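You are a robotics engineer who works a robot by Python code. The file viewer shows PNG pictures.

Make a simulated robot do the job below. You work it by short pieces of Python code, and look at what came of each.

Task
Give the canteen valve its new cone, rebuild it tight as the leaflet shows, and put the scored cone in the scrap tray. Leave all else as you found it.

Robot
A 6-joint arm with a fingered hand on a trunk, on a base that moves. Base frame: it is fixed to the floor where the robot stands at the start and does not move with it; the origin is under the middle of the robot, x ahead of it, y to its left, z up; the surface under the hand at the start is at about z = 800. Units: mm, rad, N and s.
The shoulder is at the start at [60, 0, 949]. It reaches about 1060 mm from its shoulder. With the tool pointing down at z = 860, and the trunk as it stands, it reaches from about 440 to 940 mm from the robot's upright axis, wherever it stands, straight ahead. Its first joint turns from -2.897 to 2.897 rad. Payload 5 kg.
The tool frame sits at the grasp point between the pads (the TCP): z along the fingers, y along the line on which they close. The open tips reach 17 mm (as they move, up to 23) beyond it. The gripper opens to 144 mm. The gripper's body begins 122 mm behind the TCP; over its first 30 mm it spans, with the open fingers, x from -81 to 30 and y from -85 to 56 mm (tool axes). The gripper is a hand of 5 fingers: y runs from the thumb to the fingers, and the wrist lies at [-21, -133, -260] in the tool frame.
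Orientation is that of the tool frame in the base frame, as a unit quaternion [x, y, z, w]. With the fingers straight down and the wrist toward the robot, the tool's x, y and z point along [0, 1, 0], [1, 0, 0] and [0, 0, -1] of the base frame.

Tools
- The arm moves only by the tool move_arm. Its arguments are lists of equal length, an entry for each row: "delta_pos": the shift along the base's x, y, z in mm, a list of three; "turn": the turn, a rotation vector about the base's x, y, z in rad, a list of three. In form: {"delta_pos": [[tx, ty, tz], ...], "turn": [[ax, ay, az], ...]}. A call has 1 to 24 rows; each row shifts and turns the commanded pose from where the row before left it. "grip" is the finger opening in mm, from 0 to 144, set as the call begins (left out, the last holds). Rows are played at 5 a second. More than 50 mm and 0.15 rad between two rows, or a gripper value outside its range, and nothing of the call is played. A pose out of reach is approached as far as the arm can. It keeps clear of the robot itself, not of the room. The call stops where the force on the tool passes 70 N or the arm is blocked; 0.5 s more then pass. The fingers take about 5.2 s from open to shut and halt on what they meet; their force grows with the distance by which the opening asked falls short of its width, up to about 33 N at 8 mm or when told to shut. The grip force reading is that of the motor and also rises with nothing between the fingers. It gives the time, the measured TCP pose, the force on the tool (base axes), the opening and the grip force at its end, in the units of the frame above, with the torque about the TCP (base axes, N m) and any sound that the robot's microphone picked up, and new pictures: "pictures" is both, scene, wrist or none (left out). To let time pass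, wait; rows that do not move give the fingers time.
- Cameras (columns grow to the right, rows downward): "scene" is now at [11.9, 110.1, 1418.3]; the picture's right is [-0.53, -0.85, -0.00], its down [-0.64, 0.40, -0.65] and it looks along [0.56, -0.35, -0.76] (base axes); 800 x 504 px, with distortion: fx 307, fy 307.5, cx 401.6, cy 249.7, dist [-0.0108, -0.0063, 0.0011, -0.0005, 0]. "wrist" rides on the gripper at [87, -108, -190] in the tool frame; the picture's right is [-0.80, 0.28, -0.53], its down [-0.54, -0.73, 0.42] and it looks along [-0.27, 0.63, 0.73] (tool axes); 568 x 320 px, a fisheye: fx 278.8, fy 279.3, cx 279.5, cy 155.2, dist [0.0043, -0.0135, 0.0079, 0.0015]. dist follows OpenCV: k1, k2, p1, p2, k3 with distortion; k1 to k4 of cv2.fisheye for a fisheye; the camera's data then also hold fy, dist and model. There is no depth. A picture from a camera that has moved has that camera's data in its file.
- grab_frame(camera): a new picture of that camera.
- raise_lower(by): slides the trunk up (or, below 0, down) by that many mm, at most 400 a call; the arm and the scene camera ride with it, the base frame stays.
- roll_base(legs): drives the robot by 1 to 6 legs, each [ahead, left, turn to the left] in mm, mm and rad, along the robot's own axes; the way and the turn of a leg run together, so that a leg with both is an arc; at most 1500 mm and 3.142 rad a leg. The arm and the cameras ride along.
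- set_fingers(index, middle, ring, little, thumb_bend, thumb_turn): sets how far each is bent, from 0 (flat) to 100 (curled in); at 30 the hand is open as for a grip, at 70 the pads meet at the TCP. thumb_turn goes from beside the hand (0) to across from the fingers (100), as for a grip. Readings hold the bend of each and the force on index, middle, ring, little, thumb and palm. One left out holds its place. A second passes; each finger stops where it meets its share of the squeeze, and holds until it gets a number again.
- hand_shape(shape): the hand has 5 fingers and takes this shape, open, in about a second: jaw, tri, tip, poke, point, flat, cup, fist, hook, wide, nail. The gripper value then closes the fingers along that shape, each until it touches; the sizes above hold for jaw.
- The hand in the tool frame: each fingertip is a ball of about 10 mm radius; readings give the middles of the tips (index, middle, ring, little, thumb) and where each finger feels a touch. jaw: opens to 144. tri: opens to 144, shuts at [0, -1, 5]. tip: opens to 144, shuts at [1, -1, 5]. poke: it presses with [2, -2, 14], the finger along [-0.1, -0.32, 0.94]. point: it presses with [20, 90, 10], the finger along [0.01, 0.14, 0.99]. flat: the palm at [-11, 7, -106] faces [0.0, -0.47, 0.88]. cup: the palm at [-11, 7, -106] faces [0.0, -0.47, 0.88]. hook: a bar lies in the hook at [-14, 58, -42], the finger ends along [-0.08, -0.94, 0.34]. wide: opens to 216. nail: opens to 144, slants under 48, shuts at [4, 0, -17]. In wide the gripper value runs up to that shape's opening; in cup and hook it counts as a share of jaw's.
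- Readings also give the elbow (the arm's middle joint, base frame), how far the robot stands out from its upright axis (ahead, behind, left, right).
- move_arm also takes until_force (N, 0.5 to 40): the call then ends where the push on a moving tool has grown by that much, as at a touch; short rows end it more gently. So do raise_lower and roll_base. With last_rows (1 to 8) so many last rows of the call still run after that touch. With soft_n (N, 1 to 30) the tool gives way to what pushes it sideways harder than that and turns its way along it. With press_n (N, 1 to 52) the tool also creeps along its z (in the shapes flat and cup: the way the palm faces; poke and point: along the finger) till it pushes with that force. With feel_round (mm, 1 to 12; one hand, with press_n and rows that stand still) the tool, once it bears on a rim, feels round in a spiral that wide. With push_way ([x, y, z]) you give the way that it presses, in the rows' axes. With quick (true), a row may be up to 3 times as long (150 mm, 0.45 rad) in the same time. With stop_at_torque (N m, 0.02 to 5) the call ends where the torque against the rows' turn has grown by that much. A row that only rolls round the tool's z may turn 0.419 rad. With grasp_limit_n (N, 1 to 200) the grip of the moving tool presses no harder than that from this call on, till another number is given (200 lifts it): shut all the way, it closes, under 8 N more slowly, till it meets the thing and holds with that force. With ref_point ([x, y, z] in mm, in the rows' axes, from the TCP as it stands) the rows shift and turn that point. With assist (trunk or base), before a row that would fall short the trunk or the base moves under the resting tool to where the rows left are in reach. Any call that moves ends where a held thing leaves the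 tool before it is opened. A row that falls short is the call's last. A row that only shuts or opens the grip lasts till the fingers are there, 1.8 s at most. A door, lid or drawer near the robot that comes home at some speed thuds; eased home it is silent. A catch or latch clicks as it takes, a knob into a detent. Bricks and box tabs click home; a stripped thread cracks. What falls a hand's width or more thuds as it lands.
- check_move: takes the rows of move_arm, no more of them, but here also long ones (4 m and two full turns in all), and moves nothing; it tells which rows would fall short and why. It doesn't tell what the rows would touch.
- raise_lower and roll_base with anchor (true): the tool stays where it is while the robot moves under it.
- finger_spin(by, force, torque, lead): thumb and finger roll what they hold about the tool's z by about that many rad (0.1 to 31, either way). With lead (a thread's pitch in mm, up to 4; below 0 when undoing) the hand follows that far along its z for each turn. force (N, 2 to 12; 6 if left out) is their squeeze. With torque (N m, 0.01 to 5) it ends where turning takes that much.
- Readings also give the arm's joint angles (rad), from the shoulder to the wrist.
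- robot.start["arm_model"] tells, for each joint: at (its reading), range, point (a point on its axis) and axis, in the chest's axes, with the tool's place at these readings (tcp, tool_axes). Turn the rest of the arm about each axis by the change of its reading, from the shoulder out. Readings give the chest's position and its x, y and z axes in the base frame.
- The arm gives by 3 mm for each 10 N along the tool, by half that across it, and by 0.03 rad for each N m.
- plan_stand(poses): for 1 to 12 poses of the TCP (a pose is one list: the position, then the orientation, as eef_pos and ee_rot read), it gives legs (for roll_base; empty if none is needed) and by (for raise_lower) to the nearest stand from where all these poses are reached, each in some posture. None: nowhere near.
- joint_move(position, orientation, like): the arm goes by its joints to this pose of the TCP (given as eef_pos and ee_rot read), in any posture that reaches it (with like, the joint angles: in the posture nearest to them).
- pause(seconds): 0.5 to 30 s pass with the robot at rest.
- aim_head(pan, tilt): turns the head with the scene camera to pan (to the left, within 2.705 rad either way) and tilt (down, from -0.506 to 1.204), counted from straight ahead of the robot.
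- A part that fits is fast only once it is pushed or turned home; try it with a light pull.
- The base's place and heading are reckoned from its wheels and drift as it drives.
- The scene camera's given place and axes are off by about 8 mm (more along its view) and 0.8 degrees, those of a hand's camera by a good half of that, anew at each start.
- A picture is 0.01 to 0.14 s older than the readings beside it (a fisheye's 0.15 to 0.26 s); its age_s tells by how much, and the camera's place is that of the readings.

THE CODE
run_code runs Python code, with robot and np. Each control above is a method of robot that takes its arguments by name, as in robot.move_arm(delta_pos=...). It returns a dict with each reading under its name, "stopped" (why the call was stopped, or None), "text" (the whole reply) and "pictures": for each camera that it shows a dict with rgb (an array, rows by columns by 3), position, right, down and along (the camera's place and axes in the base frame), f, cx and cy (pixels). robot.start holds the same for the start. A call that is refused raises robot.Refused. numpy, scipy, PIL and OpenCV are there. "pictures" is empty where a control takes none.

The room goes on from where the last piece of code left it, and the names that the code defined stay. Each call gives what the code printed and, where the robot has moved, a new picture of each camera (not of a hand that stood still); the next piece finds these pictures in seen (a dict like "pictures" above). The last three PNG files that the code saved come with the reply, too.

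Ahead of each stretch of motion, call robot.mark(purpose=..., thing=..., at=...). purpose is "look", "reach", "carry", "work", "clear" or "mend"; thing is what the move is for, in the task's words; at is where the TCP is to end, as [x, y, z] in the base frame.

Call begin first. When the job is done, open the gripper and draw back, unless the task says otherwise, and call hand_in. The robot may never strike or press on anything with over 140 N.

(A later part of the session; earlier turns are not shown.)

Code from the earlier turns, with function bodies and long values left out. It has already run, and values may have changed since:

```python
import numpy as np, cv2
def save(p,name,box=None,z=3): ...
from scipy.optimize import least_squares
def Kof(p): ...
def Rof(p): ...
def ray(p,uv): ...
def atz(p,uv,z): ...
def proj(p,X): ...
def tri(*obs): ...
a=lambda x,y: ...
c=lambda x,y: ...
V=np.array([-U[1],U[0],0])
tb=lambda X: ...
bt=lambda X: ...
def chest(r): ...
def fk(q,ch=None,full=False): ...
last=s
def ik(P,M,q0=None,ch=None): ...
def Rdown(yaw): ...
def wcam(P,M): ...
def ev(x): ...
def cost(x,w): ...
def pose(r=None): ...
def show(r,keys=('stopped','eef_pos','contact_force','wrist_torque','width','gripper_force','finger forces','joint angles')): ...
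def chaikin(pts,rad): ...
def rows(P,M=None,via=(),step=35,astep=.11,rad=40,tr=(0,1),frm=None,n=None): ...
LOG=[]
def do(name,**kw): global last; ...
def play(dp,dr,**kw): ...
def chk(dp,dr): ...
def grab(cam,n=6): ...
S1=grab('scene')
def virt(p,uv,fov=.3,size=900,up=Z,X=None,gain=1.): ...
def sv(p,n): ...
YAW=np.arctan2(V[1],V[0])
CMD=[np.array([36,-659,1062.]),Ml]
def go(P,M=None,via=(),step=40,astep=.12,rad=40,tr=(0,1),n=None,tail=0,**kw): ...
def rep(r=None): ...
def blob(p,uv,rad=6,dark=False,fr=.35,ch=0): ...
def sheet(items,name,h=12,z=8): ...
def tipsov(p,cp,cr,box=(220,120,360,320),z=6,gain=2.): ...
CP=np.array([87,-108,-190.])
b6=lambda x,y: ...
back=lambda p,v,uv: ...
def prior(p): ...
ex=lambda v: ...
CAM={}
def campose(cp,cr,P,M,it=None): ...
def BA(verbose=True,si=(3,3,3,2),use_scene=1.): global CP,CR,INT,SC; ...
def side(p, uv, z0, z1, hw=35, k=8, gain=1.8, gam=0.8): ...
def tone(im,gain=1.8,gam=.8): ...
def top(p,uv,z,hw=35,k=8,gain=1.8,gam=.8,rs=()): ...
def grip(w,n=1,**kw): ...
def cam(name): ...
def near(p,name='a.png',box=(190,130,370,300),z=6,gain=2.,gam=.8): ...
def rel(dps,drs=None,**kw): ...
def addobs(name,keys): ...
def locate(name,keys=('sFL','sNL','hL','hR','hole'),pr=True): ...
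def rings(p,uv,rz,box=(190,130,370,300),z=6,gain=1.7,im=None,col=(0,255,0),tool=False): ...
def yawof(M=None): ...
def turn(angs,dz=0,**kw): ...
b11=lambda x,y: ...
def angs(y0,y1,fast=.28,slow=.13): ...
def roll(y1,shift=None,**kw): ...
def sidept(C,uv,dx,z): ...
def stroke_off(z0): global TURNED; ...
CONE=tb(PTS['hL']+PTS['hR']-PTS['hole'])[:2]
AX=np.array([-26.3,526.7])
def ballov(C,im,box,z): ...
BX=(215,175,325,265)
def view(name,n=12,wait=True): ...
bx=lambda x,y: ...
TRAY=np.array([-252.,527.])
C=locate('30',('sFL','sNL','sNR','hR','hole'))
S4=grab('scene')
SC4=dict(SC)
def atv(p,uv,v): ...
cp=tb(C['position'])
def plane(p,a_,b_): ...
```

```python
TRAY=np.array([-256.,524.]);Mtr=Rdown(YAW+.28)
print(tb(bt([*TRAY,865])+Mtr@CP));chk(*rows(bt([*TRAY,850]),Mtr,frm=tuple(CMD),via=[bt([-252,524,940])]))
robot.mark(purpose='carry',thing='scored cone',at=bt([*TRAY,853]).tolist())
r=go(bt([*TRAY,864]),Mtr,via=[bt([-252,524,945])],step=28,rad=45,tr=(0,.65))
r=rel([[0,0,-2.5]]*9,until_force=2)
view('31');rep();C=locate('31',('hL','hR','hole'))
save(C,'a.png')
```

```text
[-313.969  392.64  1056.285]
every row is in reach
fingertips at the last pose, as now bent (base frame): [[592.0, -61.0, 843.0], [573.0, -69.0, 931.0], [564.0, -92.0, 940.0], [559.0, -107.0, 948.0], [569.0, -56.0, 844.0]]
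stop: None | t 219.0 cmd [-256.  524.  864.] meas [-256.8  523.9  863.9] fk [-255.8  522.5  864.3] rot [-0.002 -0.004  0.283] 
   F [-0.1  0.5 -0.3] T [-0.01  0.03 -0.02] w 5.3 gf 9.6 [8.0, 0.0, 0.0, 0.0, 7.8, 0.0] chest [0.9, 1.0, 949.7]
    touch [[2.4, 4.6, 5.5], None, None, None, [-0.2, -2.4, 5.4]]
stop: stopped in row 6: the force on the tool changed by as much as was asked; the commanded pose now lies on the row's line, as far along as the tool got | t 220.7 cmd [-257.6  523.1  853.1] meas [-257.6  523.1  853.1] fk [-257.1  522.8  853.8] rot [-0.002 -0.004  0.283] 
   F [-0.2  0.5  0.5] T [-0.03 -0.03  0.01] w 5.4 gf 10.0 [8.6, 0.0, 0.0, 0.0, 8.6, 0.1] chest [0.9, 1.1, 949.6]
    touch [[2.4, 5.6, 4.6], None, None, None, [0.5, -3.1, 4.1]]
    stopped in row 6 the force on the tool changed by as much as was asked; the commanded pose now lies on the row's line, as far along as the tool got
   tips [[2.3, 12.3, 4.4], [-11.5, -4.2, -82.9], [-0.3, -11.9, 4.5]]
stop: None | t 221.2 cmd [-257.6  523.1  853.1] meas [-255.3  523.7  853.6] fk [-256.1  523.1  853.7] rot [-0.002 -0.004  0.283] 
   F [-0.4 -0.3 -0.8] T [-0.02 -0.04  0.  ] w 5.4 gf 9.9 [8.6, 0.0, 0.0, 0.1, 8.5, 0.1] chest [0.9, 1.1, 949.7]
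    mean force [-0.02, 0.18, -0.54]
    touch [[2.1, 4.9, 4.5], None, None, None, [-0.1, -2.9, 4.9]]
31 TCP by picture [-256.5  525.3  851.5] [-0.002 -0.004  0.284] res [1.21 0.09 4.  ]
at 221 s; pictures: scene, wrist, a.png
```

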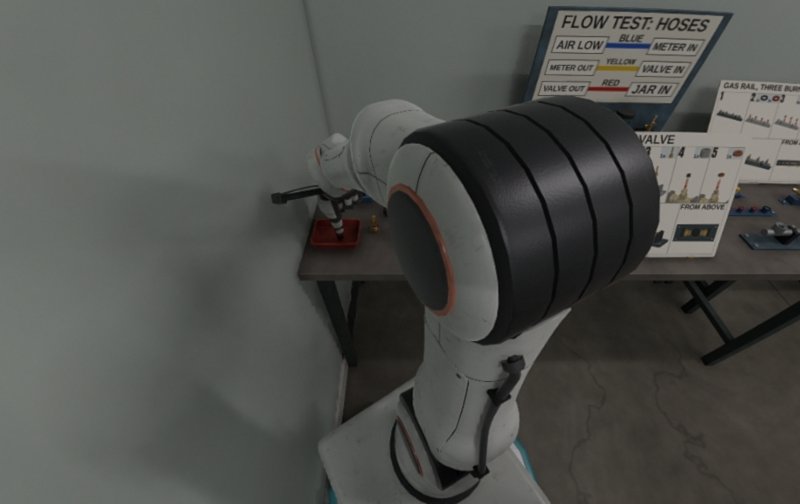

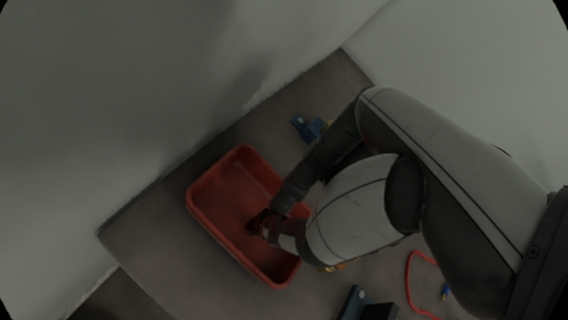

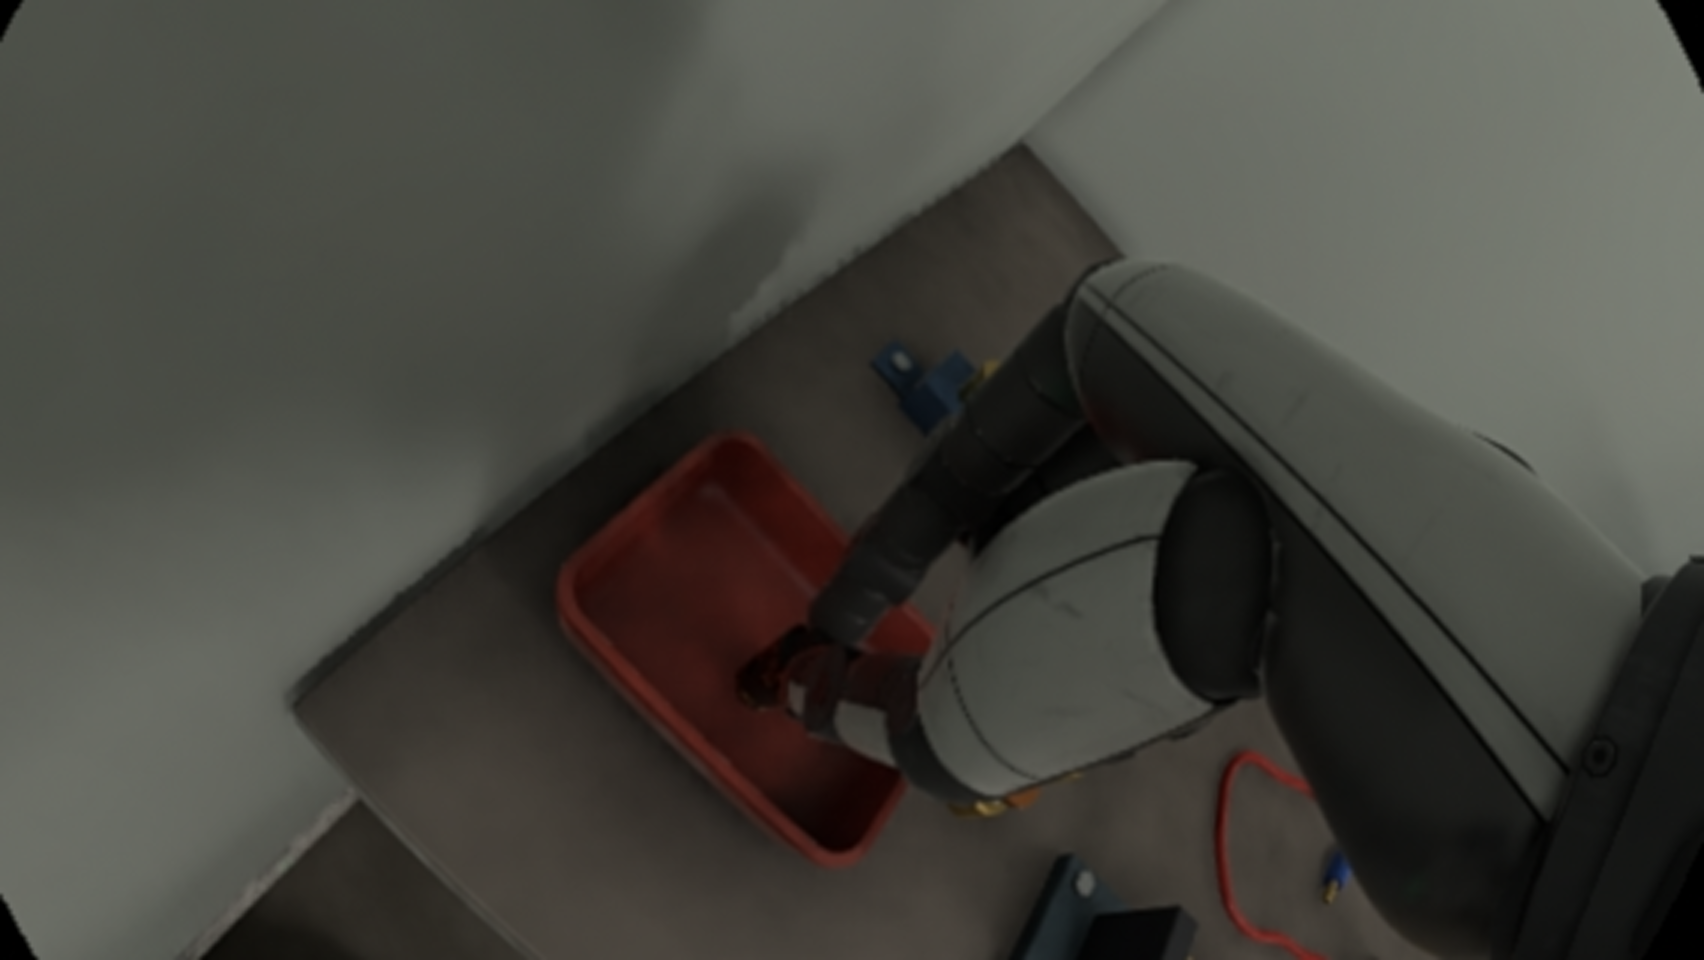

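```python
CMD[0]=bt([*TRAY,853.5])
robot.mark(purpose='clear',thing='scored cone',at=bt([*TRAY,890]).tolist())
r=grip(20)
Mn=ex(.15*V)@Rdown(YAW-.005)
G=bt([-259.2,689.8,856.5]);print(tb(G+Mn@CP));chk(*rows(G,Mn,frm=tuple(CMD),via=[bt([*TRAY,895]),bt([-259.2,689.8,895])]))
robot.mark(purpose='reach',thing='new cone',at=G.tolist())
r=go(G,Mn,via=[bt([*TRAY,895]),bt([-259.2,689.8,895])],step=22,rad=22,tr=(.1,.75))
view('32');rep();C=locate('32',('hL',));save(C,'b.png')
sv(ballov(C,rings(C,CONE,[(10.8,838.5),(8,851.3),(10.3,820.8)],box=BX,z=11,gain=2),BX,11),'a.png')
```

```text
stop: None | t 222.7 cmd [-256.   524.   853.5] meas [-256.2  524.2  853.4] fk [-256.4  523.9  853.7] rot [-0.002 -0.004  0.283] 
   F [-0.2  0.7 -0.3] T [-0.02 -0.01 -0.01] w 21.5 gf 0.0 [0.0, 0.0, 0.0, 0.0, 0.0, 0.0] chest [0.9, 1.1, 949.7]
    mean force [-0.28, -0.07, 0.16]
   tips [[0.9, 20.3, 5.3], [-12.3, -5.8, -71.7], [-0.1, -21.8, 4.4]]
[-322.139  580.037 1059.47 ]
every row is in reach
fingertips at the last pose, as now bent (base frame): [[741.0, -153.0, 850.0], [706.0, -160.0, 925.0], [690.0, -178.0, 931.0], [679.0, -193.0, 939.0], [704.0, -132.0, 852.0]]
stop: None | t 226.0 cmd [-259.2  689.8  856.5] meas [-259.8  690.3  855.6] fk [-259.5  689.4  856. ] rot [-0.004  0.144  0.001] 
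   F [ 0.  -0.2  0.1] T [-0.03  0.05  0.02] w 22.6 gf 0.0 [0.1, 0.0, 0.0, 0.0, 0.0, 0.1] chest [0.6, -0.1, 948.6]
stop: None | t 226.6 cmd [-259.2  689.8  856.5] meas [-259.9  690.4  855.4] fk [-259.3  689.5  856. ] rot [-0.004  0.142  0.001] 
   F [ 0.1  0.2 -0.1] T [0.03 0.02 0.01] w 23.4 gf 0.1 [0.0, 0.1, 0.1, 0.0, 0.0, 0.0] chest [0.6, -0.1, 948.6]
    mean force [0.24, -0.36, -0.24]
32 TCP by picture [-259.6  690.2  855.2] [-0.002  0.141 -0.   ] res [0.08]
at 227 s; pictures: scene, wrist, b.png, a.png
```

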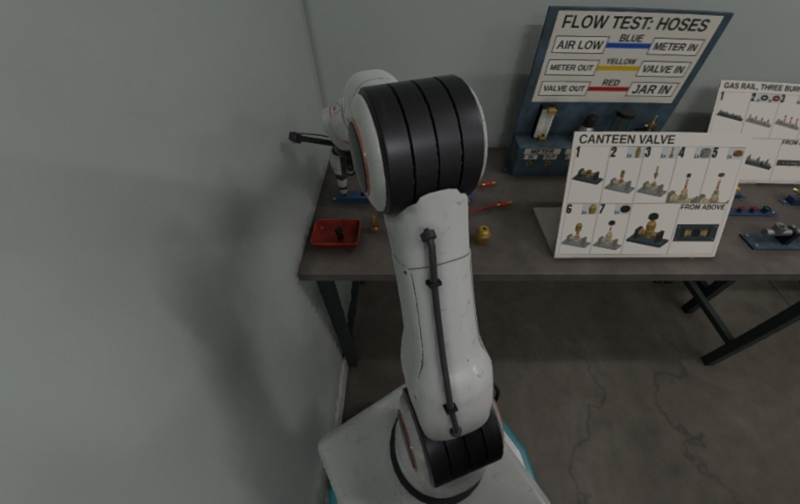

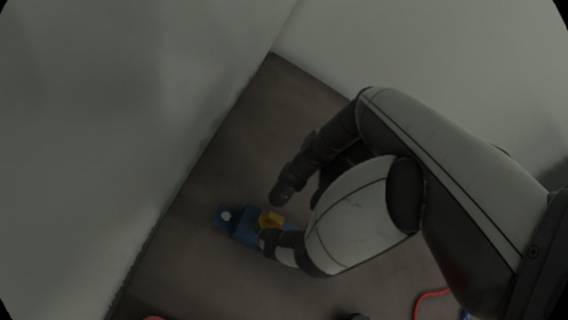

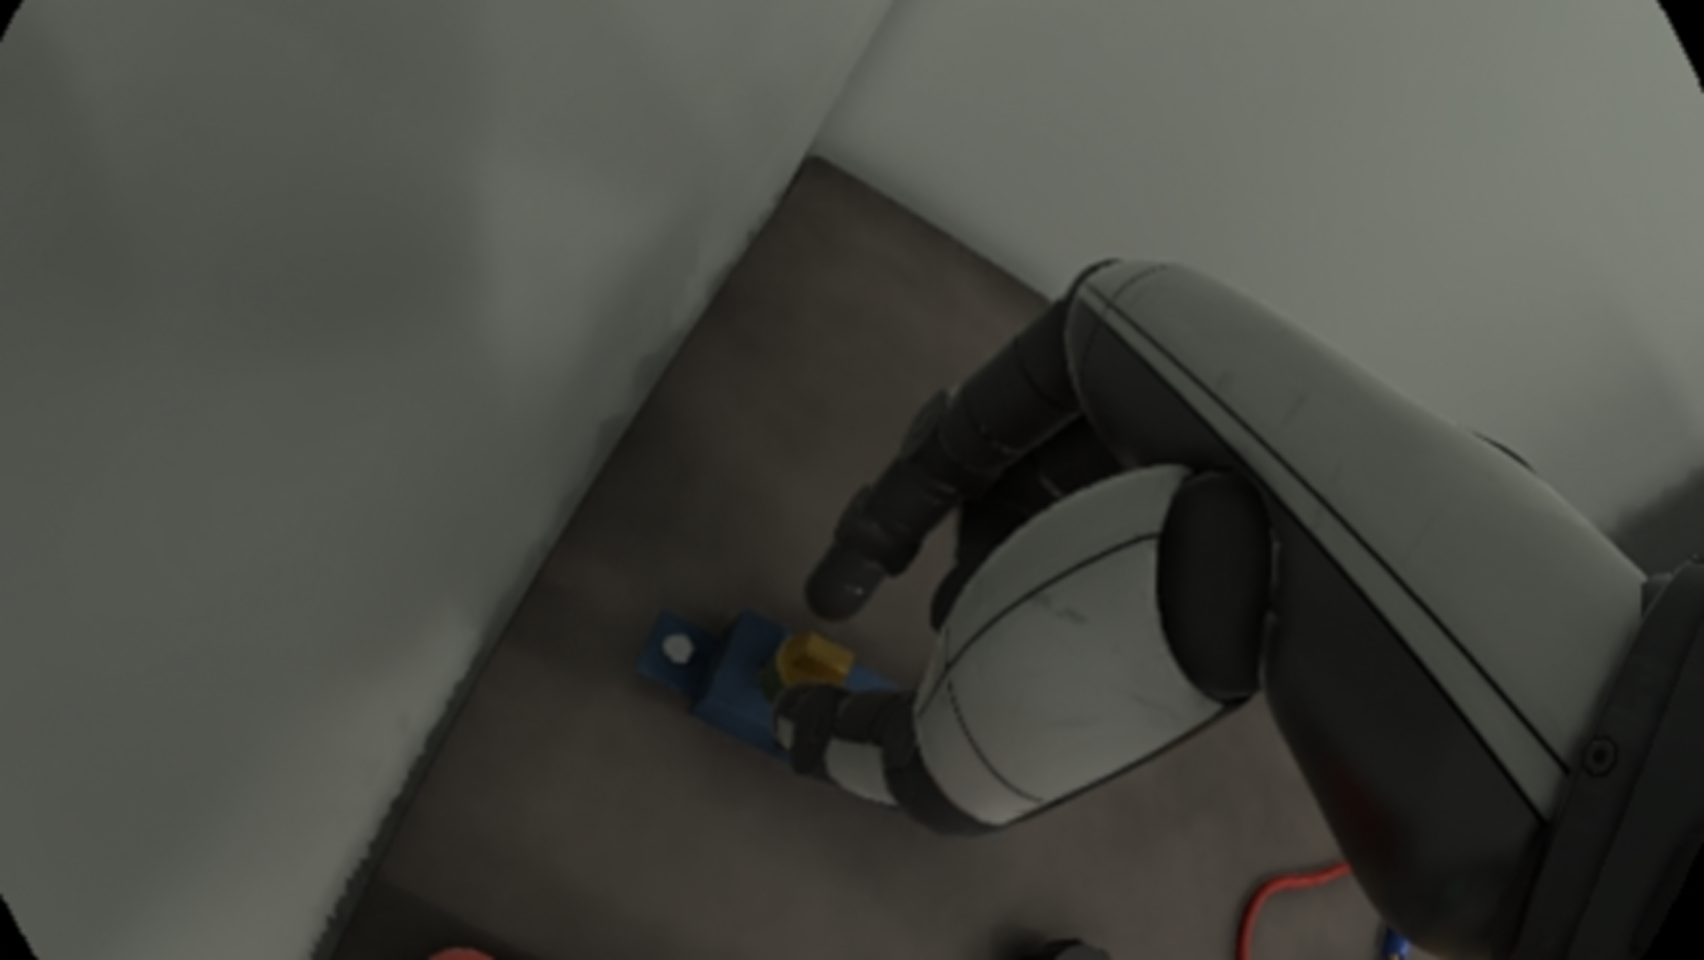

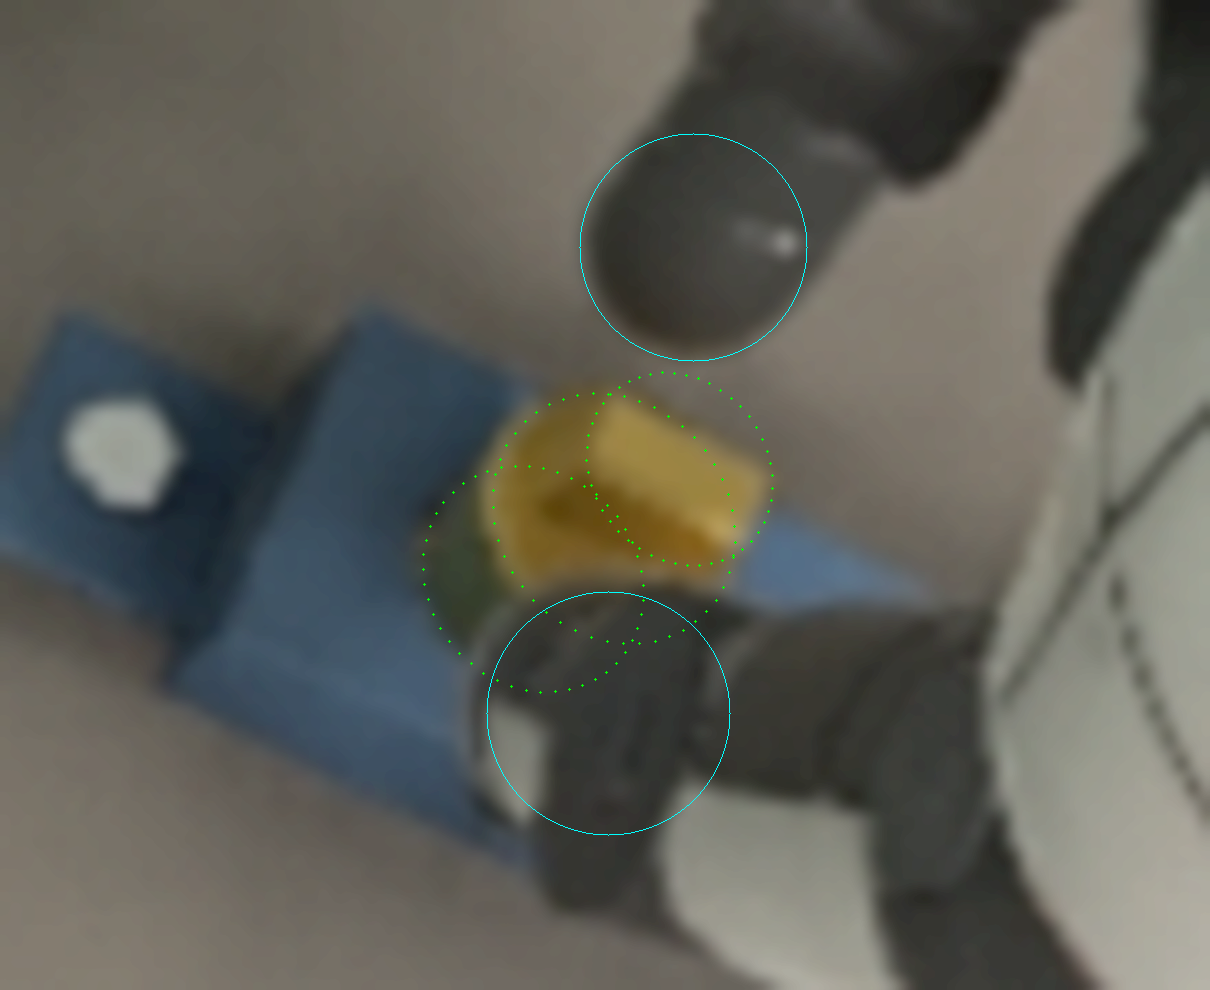

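```python
for n_,kw,r_ in LOG[-5:]: print(n_,r_['fingertips'],r_['bend'])
print(last['text'])
sv(np.hstack([near(CAM['28'],None,(240,120,380,290),5),near(CAM['32'],None,(240,120,380,290),5)]),'a.png')
```

```text
move_arm [[2.3, 12.3, 4.4], [-11.5, -4.2, -82.9], [-35.9, -6.9, -92.1], [-52.4, -8.4, -99.7], [-0.3, -11.9, 4.5]] [69.0, 100.0, 100.0, 100.0, 69.0, 100.0]
pause [[2.3, 12.3, 4.4], [-11.5, -4.2, -82.9], [-35.9, -6.9, -92.1], [-52.4, -8.4, -99.7], [-0.3, -11.9, 4.5]] [69.0, 100.0, 100.0, 100.0, 69.0, 100.0]
move_arm [[0.9, 20.3, 5.3], [-12.3, -5.8, -71.7], [-34.5, -9.0, -80.8], [-52.0, -11.4, -92.6], [-0.1, -21.8, 4.4]] [64.0, 95.0, 96.0, 98.0, 64.0, 100.0]
move_arm [[5.0, 19.4, 5.1], [-16.7, -5.8, -65.8], [-35.2, -10.4, -77.7], [-50.4, -11.0, -88.0], [-0.1, -21.8, 4.4]] [65.0, 93.0, 95.0, 96.0, 64.0, 100.0]
pause [[5.9, 18.4, 5.0], [-18.2, -5.4, -66.0], [-35.2, -10.4, -77.7], [-50.4, -11.0, -88.0], [-0.1, -21.8, 4.4]] [65.0, 93.0, 95.0, 96.0, 64.0, 100.0]
clock: 226.6
eef_pos: [723.5, -143.9, 855.4]
ee_rot: [0.872, 0.485, 0.061, -0.036]
contact_force: [0.1, -0.2, -0.1]
mean force: [0.24, -0.36, -0.24]
wrist_torque: [0.0, -0.04, 0.01]
width: 23.4
gripper_force: 0.1
shape: tip
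bend: [65.0, 93.0, 95.0, 96.0, 64.0, 100.0]
finger forces: [0.0, 0.1, 0.1, 0.0, 0.0, 0.0]
fingertips: [[5.9, 18.4, 5.0], [-18.2, -5.4, -66.0], [-35.2, -10.4, -77.7], [-50.4, -11.0, -88.0], [-0.1, -21.8, 4.4]]
joint angles: [0.234, 0.335, 0.0, 1.728, -0.325, 0.501, 0.394]
elbow: [209.0, -35.6, 1267.7]
trunk travel left (down, up): [-358.0, 232.0]
robot x, y, heading: [2.3, -1.6, -0.004]
stands out: [781.0, 319.0, 319.0, 319.0]
chest position: [0.6, -0.1, 948.6]
chest axes: [[1.0, 0.0, -0.0012], [0.0, 1.0, 0.0], [0.0012, 0.0, 1.0]]
head pan, tilt: [-0.557, 0.857]
at 227 s; pictures: a.png
```

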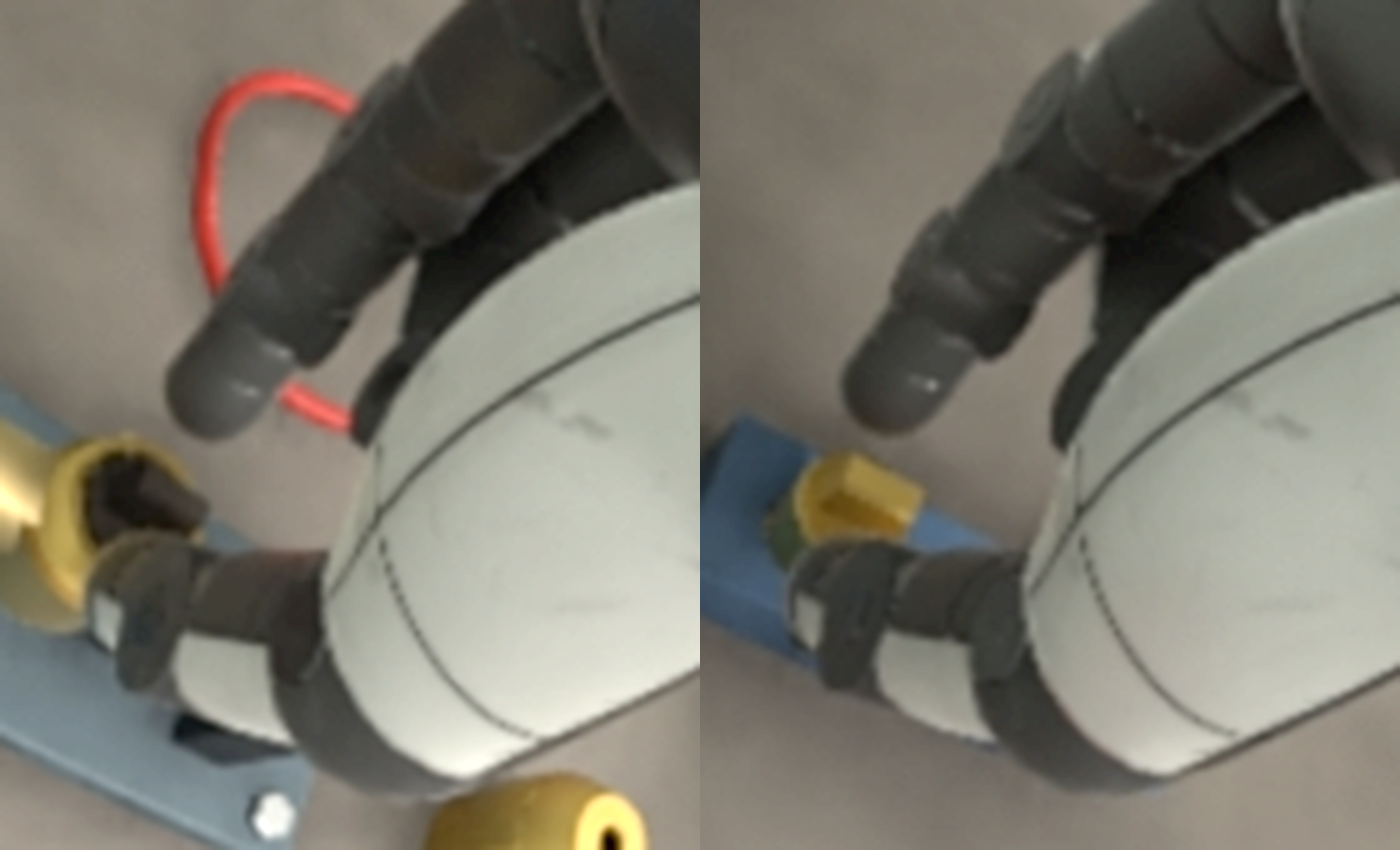

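```python
r=rel([[0,-.2,-.7],[0,-.2,-.7],[0,0,0],[0,0,0]],grip=15)
view('33');rep();print(last['fingertips']);C=locate('33',('hL',))
sv(ballov(C,rings(C,CONE,[(10.8,838.5),(8,851.3),(10.3,820.8)],box=BX,z=11,gain=2),BX,11),'a.png')
```

```text
stop: None | t 228.8 cmd [-259.2  689.4  855.1] meas [-259.9  690.2  854. ] fk [-259.1  689.2  855.3] rot [-0.004  0.142  0.001] 
   F [ 0.9 -0.1  0.8] T [-0.02  0.01  0.02] w 16.2 gf 5.0 [0.1, 0.1, 0.0, 0.0, 1.1, 0.0] chest [0.6, -0.1, 948.6]
    mean force [-0.76, -0.08, 0.9]
    touch [None, None, None, None, [0.3, -5.9, 9.2]]
   tips [[3.0, 15.7, 4.3], [-14.2, -3.6, -79.9], [-0.4, -11.4, 3.3]]
stop: None | t 229.4 cmd [-259.2  689.4  855.1] meas [-259.8  689.6  853.5] fk [-259.3  689.6  855.5] rot [-0.004  0.142  0.001] 
   F [-0.5  0.8  0.6] T [0.01 0.01 0.02] w 15.3 gf 0.1 [0.0, 0.0, 0.0, 0.0, 0.0, 0.0] chest [0.7, -0.1, 948.5]
    mean force [-0.46, 0.15, -0.15]
[[1.3, 17.8, 6.7], [-12.3, -4.6, -67.8], [-35.8, -9.4, -80.0], [-51.4, -10.9, -89.8], [0.3, -20.7, 3.8]]
33 TCP by picture [-259.3  690.1  853.6] [-0.003  0.141  0.   ] res [0.07]
at 229 s; pictures: scene, wrist, a.png
```

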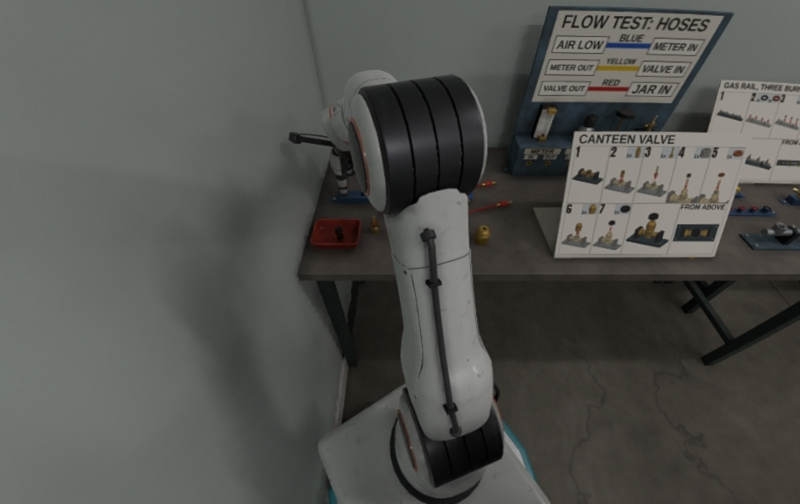

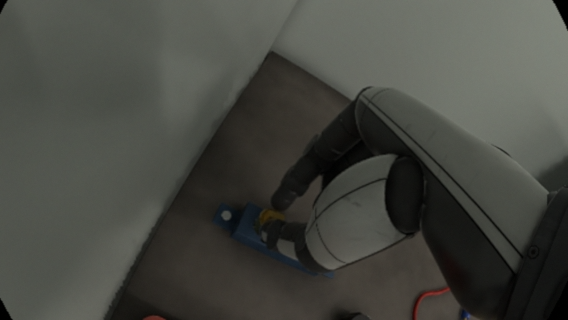

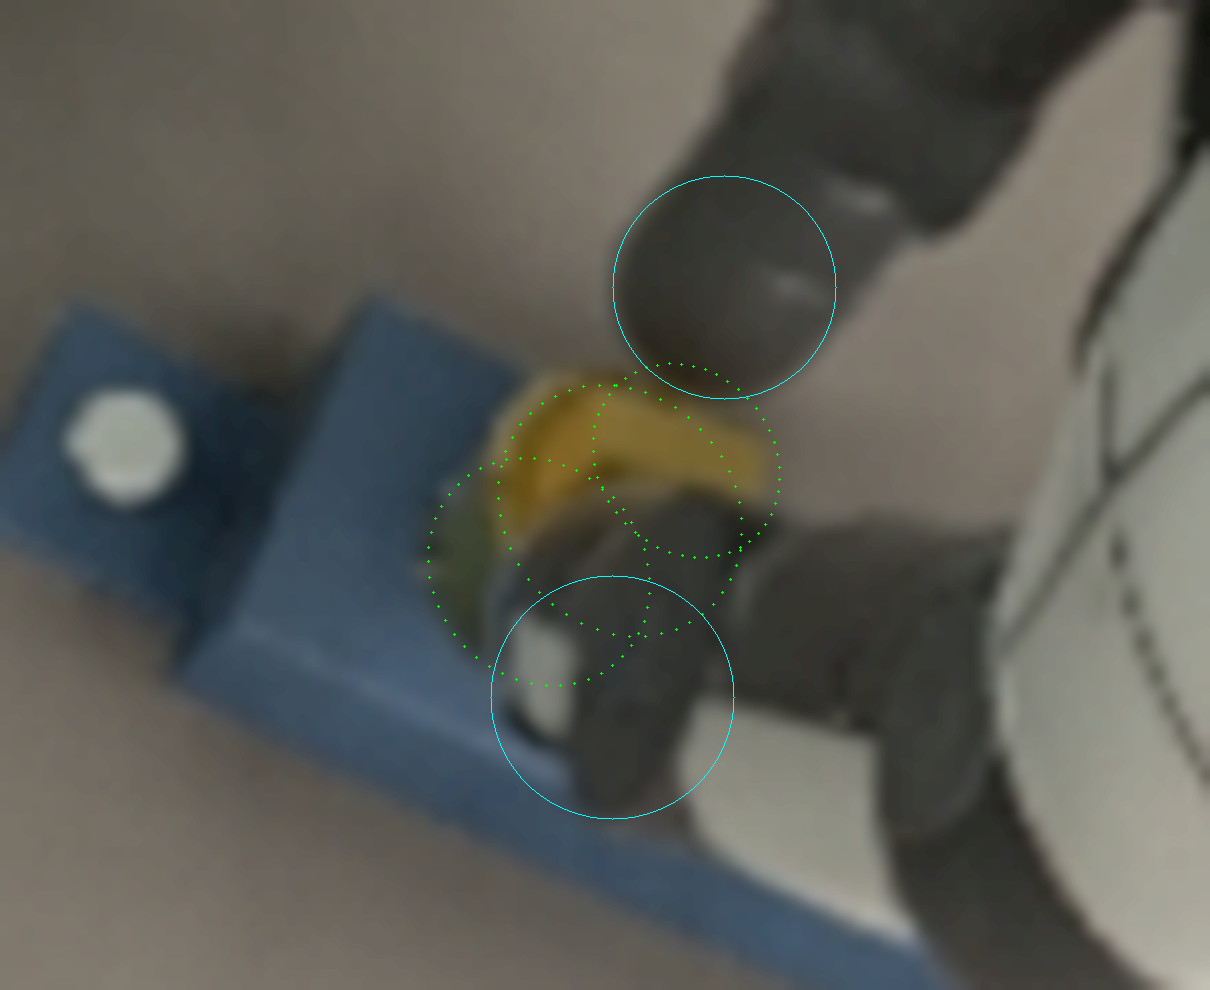

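```python
r=rel([[0,0,-.5]]+[[0,0,0]]*6,grip=0,grasp_limit_n=10)
view('34');rep();print(last['fingertips']);C=locate('34',('hL',))
sv(rings(C,CONE,[(10.8,838.5),(10.3,820.8)],box=BX,z=11,gain=2.4),'a.png')
sv(np.hstack([top(CAM[v],CONE,851.3,hw=20,k=14,gain=2.5) for v in('32','33','34')]),'b.png')
```

```text
stop: None | t 231.3 cmd [-259.2  689.4  854.6] meas [-258.5  690.6  854.9] fk [-259.   689.5  855.1] rot [-0.003  0.143  0.001] 
   F [0.9 0.3 3.2] T [ 0.04 -0.02  0.  ] w 5.0 gf 10.2 [11.1, 0.1, 0.0, 0.0, 7.9, 0.0] chest [0.5, -0.1, 948.6]
    mean force [0.01, -0.56, 3.0]
    touch [[0.7, 5.5, 7.5], None, None, None, [2.5, -4.9, 4.6]]
   tips [[2.1, 9.6, 5.5], [-11.5, -3.7, -81.8], [-0.7, -13.2, 3.9]]
stop: None | t 231.8 cmd [-259.2  689.4  854.6] meas [-258.5  690.6  854.9] fk [-259.   689.5  855.1] rot [-0.004  0.142  0.001] 
   F [0.7 0.7 3.4] T [ 0.04 -0.    0.01] w 5.0 gf 10.5 [11.1, 0.0, 0.1, 0.1, 7.9, 0.0] chest [0.5, -0.1, 948.6]
    mean force [-0.2, -1.15, 2.82]
    touch [[1.1, 5.2, 8.2], None, None, None, [1.9, -4.9, 4.6]]
[[2.1, 9.6, 5.5], [-12.3, -3.3, -83.0], [-36.0, -6.9, -92.4], [-52.3, -8.3, -100.0], [-0.7, -13.2, 3.9]]
34 TCP by picture [-259.1  690.3  854.3] [-0.002  0.141  0.   ] res [0.07]
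at 232 s; pictures: scene, wrist, a.png, b.png
```

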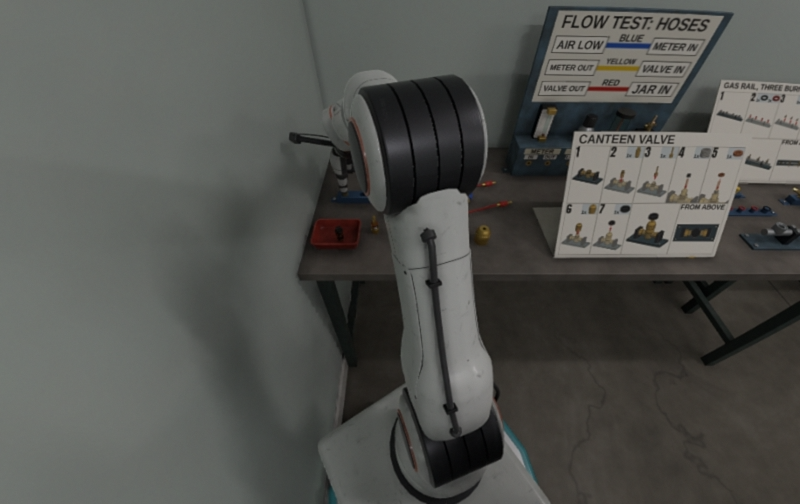

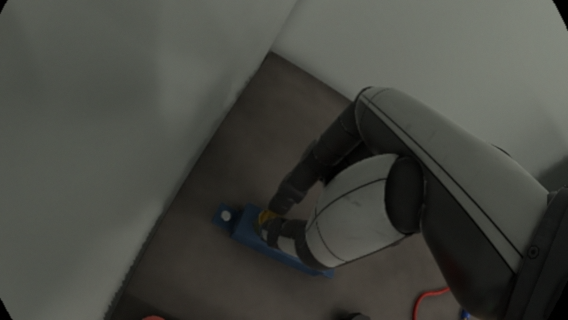

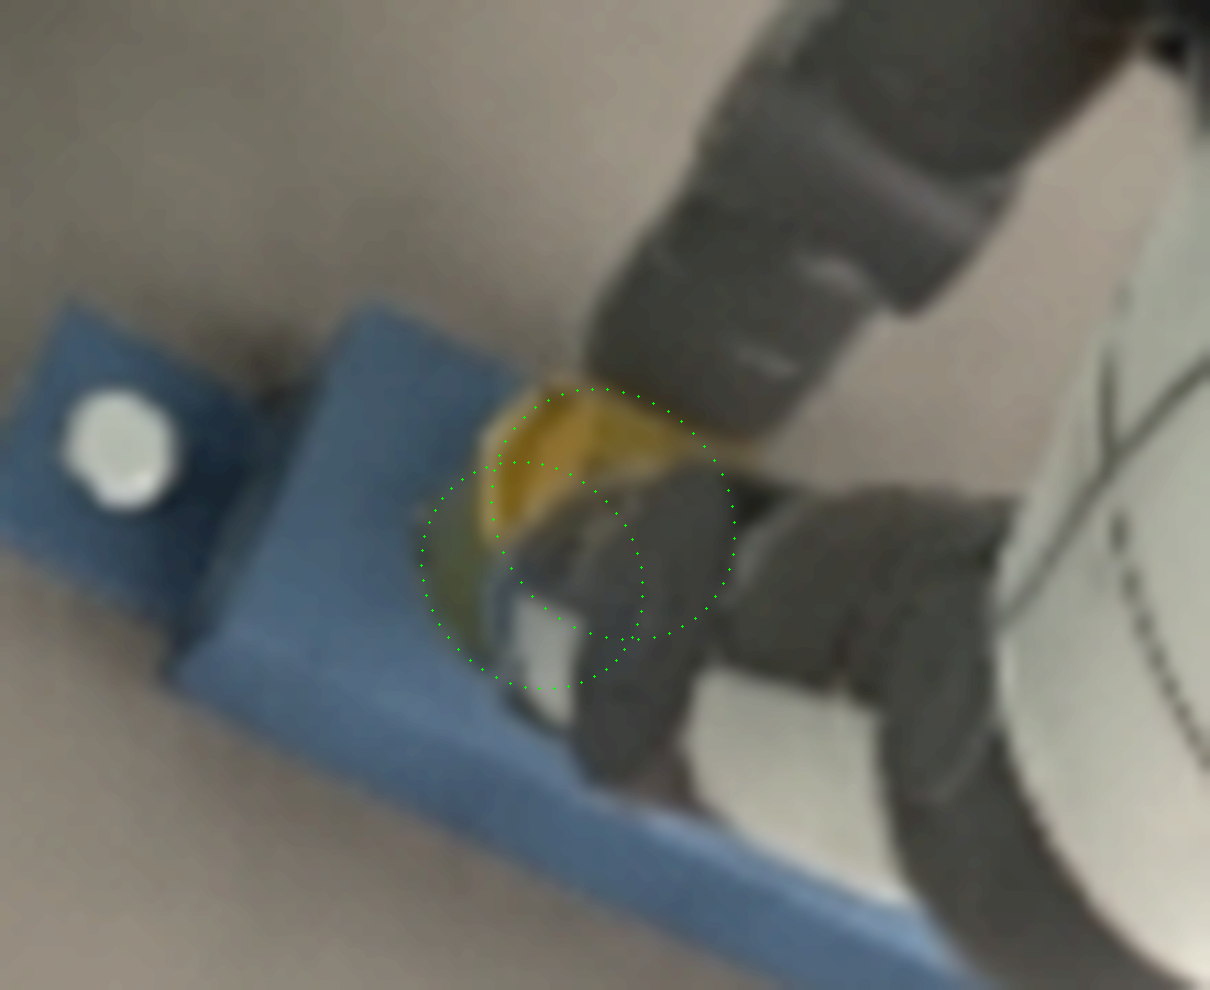

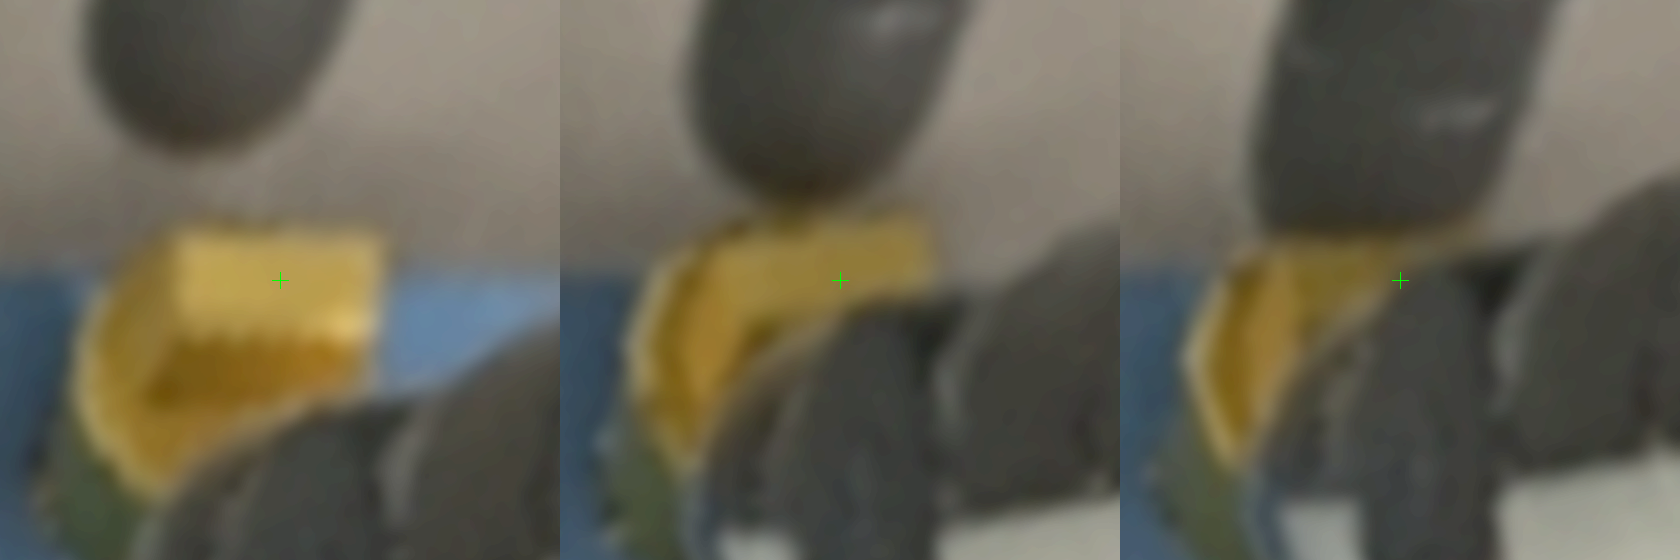

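```python
robot.mark(purpose='carry',thing='new cone',at=bt([*AX,874]).tolist())
r=rel([[0,0,1.5],[0,0,2.5],[0,0,4]]+[[0,0,6]]*3+[[2,0,8],[5,-2,8],[6,-3,6]])
view('35');rep();print(last['fingertips']);C=locate('35',('hL',))
near(C,'a.png',BX,11,2.4)
P_=tb(C['pose'][0]);sv(top(C,P_[:2]+[-2,-.5],P_[2]-3,hw=20,k=20,gain=2.5),'b.png')
```

```text
stop: None | t 234.1 cmd [-246.2  684.4  902.6] meas [-246.2  684.8  903.2] fk [-246.   684.2  904.9] rot [-0.003  0.144 -0.001] 
   F [-0.3  0.4 -0.7] T [-0.07 -0.03  0.  ] w 6.7 gf 9.9 [8.3, 0.1, 0.0, 0.0, 7.6, 0.0] chest [0.6, -0.1, 948.5]
    touch [[1.6, 3.2, 5.8], None, None, None, [1.6, -5.1, 4.9]]
   tips [[2.1, 9.6, 5.5], [-12.3, -3.3, -83.0], [1.2, -13.0, 3.4]]
stop: None | t 234.6 cmd [-246.2  684.4  902.6] meas [-246.4  684.8  903. ] fk [-246.9  683.5  903.7] rot [-0.004  0.142  0.001] 
   F [-0.5  0.5 -1.1] T [-0.    0.02 -0.02] w 6.4 gf 9.6 [8.5, 0.1, 0.0, 0.0, 7.6, 0.0] chest [0.6, -0.1, 948.6]
    mean force [0.3, 0.06, -0.56]
    touch [[2.0, 2.9, 4.8], None, None, None, [2.0, -4.4, 4.6]]
[[2.1, 9.6, 5.5], [-12.3, -3.3, -83.0], [-35.1, -5.9, -92.8], [-52.3, -8.3, -100.0], [1.2, -13.0, 3.4]]
35 TCP by picture [-246.2  684.9  902.1] [-0.002  0.141  0.001] res [0.03]
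at 235 s; pictures: scene, wrist, a.png, b.png
```

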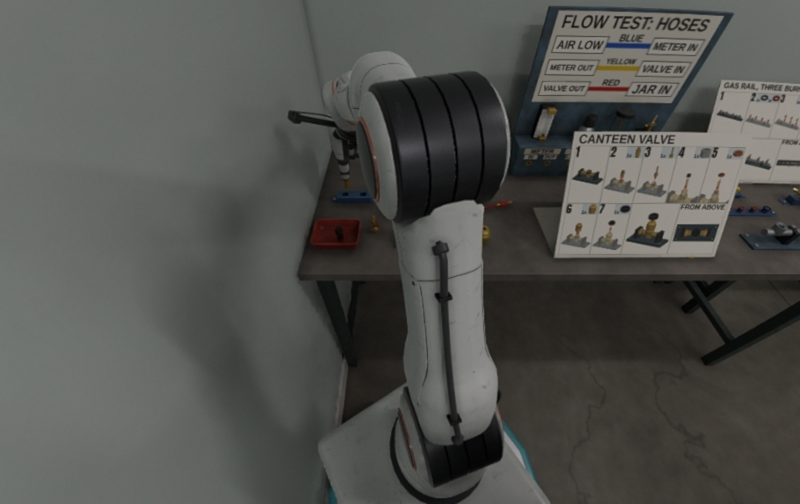

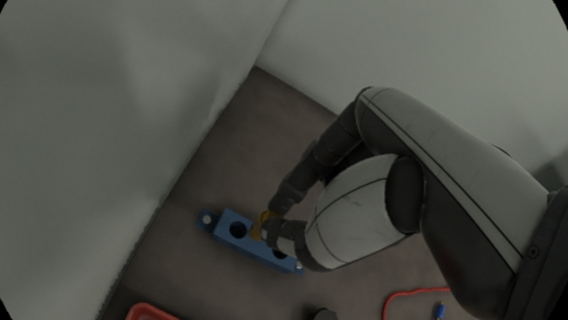

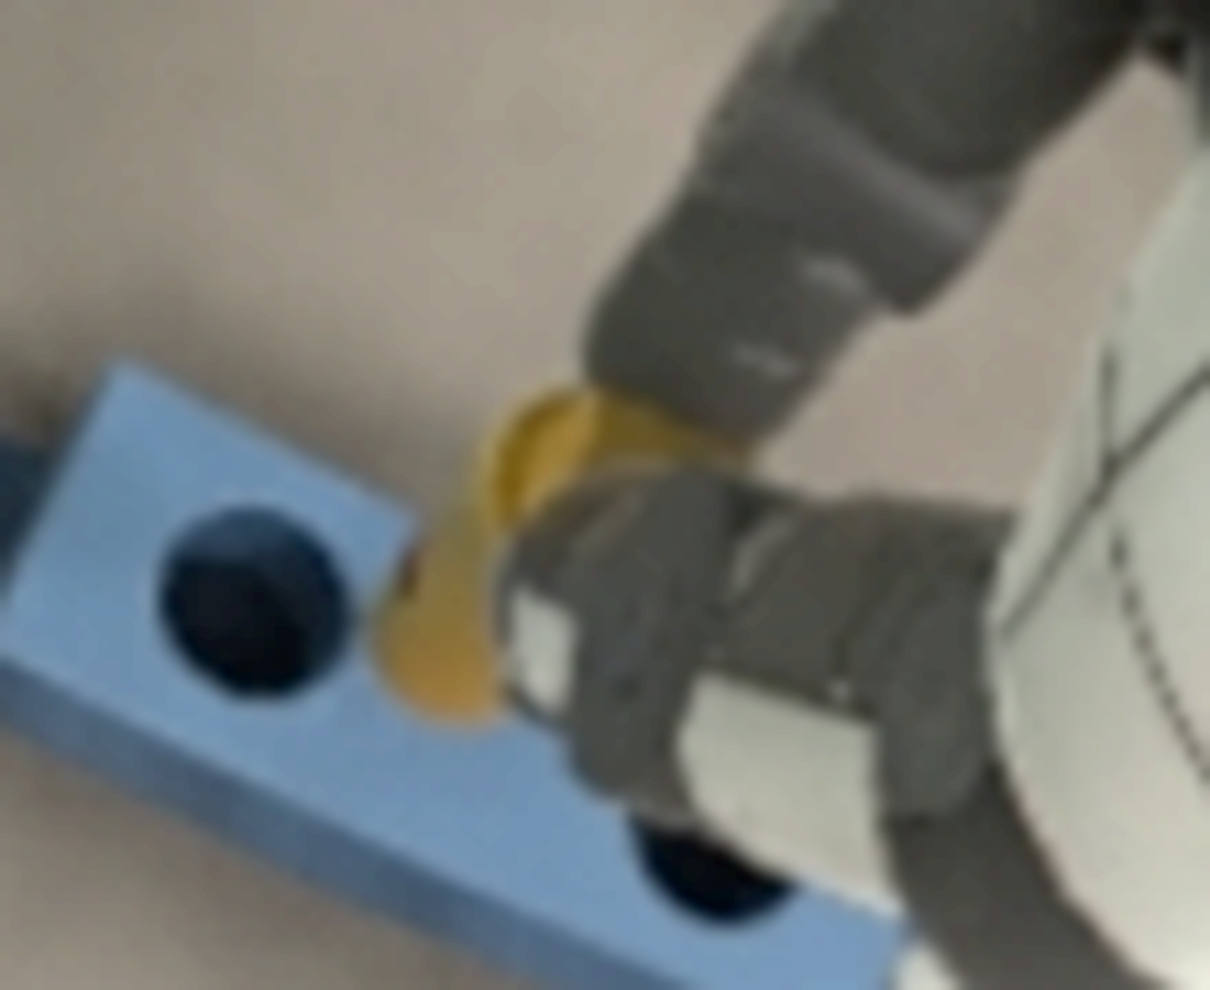

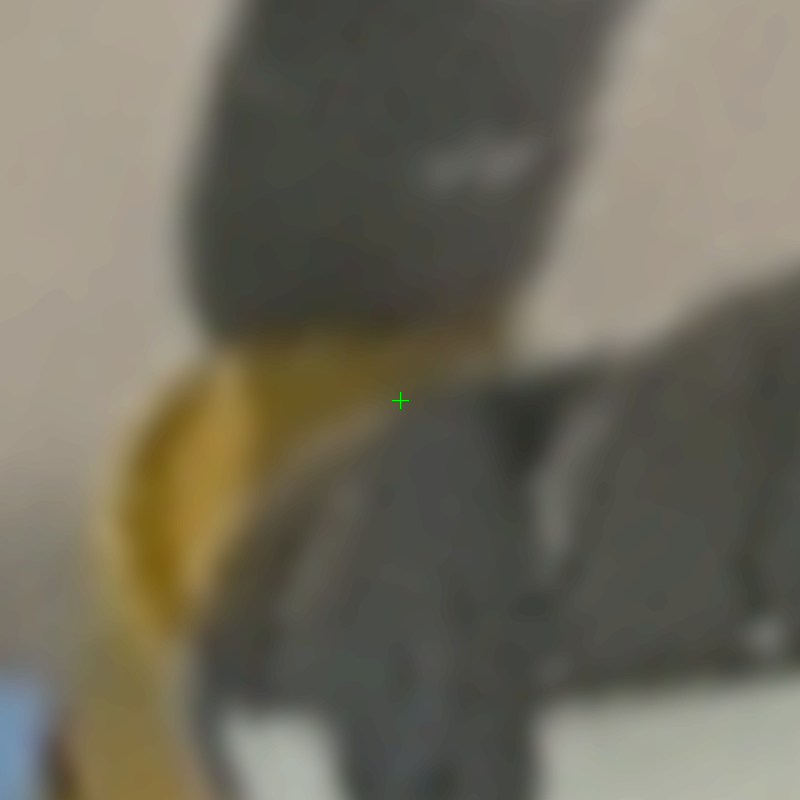

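```python
def fitring(C,pts,z,r=None):
    X=tb(atz(C,np.array([bx(*p) for p in pts]),z))[:,:2]
    f=lambda x:np.linalg.norm(X-x[:2],axis=1)-(x[2] if r is None else r)
    o=tb(C['pose'][0])[:2];q=least_squares(f,np.r_[o,8.]);return np.r_[q.x[:2]-o,q.x[2]],np.abs(q.fun).max()
C=CAM['35'];P_=tb(C['pose'][0])
bp=[(373,625),(381,665),(410,705),(460,727),(497,720)]
print('bottom',fitring(C,bp,P_[2]-50),fitring(C,bp,P_[2]-50,8.8))
tp=[(484,500),(482,465),(503,420),(545,388),(580,381)]
print('shoulder',fitring(C,tp,P_[2]-16),fitring(C,tp,P_[2]-16,11))
C0=CAM['30'];print('old bottom',fitring(C0,[(338,590),(345,630),(380,668),(420,683),(345,555)],tb(C0['pose'][0])[2]-48.5))
print('tang',tb(atz(C,bx(603,392),P_[2]-3))-P_,tb(atz(C,bx(755,440),P_[2]-3))-P_)
S5=grab('scene');SC5=dict(SC);SC5['rgb']=S5['rgb']
sv(np.hstack([side(SC5,P_[:2]+[-2,-.5],800,930,hw=25,k=8,gain=2.2),side(C,P_[:2]+[-2,-.5],800,930,hw=25,k=8,gain=2.2)]),'a.png')
```

```text
bottom (array([-2.084, -2.158,  8.22 ]), np.float64(0.09149416800796928)) (array([-1.924, -1.446,  8.   ]), np.float64(0.2408510977107241))
shoulder (array([-3.592,  0.065, 10.214]), np.float64(0.12524284642308103)) (array([-2.72 , -0.195,  8.   ]), np.float64(0.1883706472154092))
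old bottom (array([-0.88 , -1.331,  7.646]), np.float64(0.1291967230123845))
tang [-9.787  2.029 -3.   ] [ 3.271  4.345 -3.   ]
at 235 s; pictures: a.png
```

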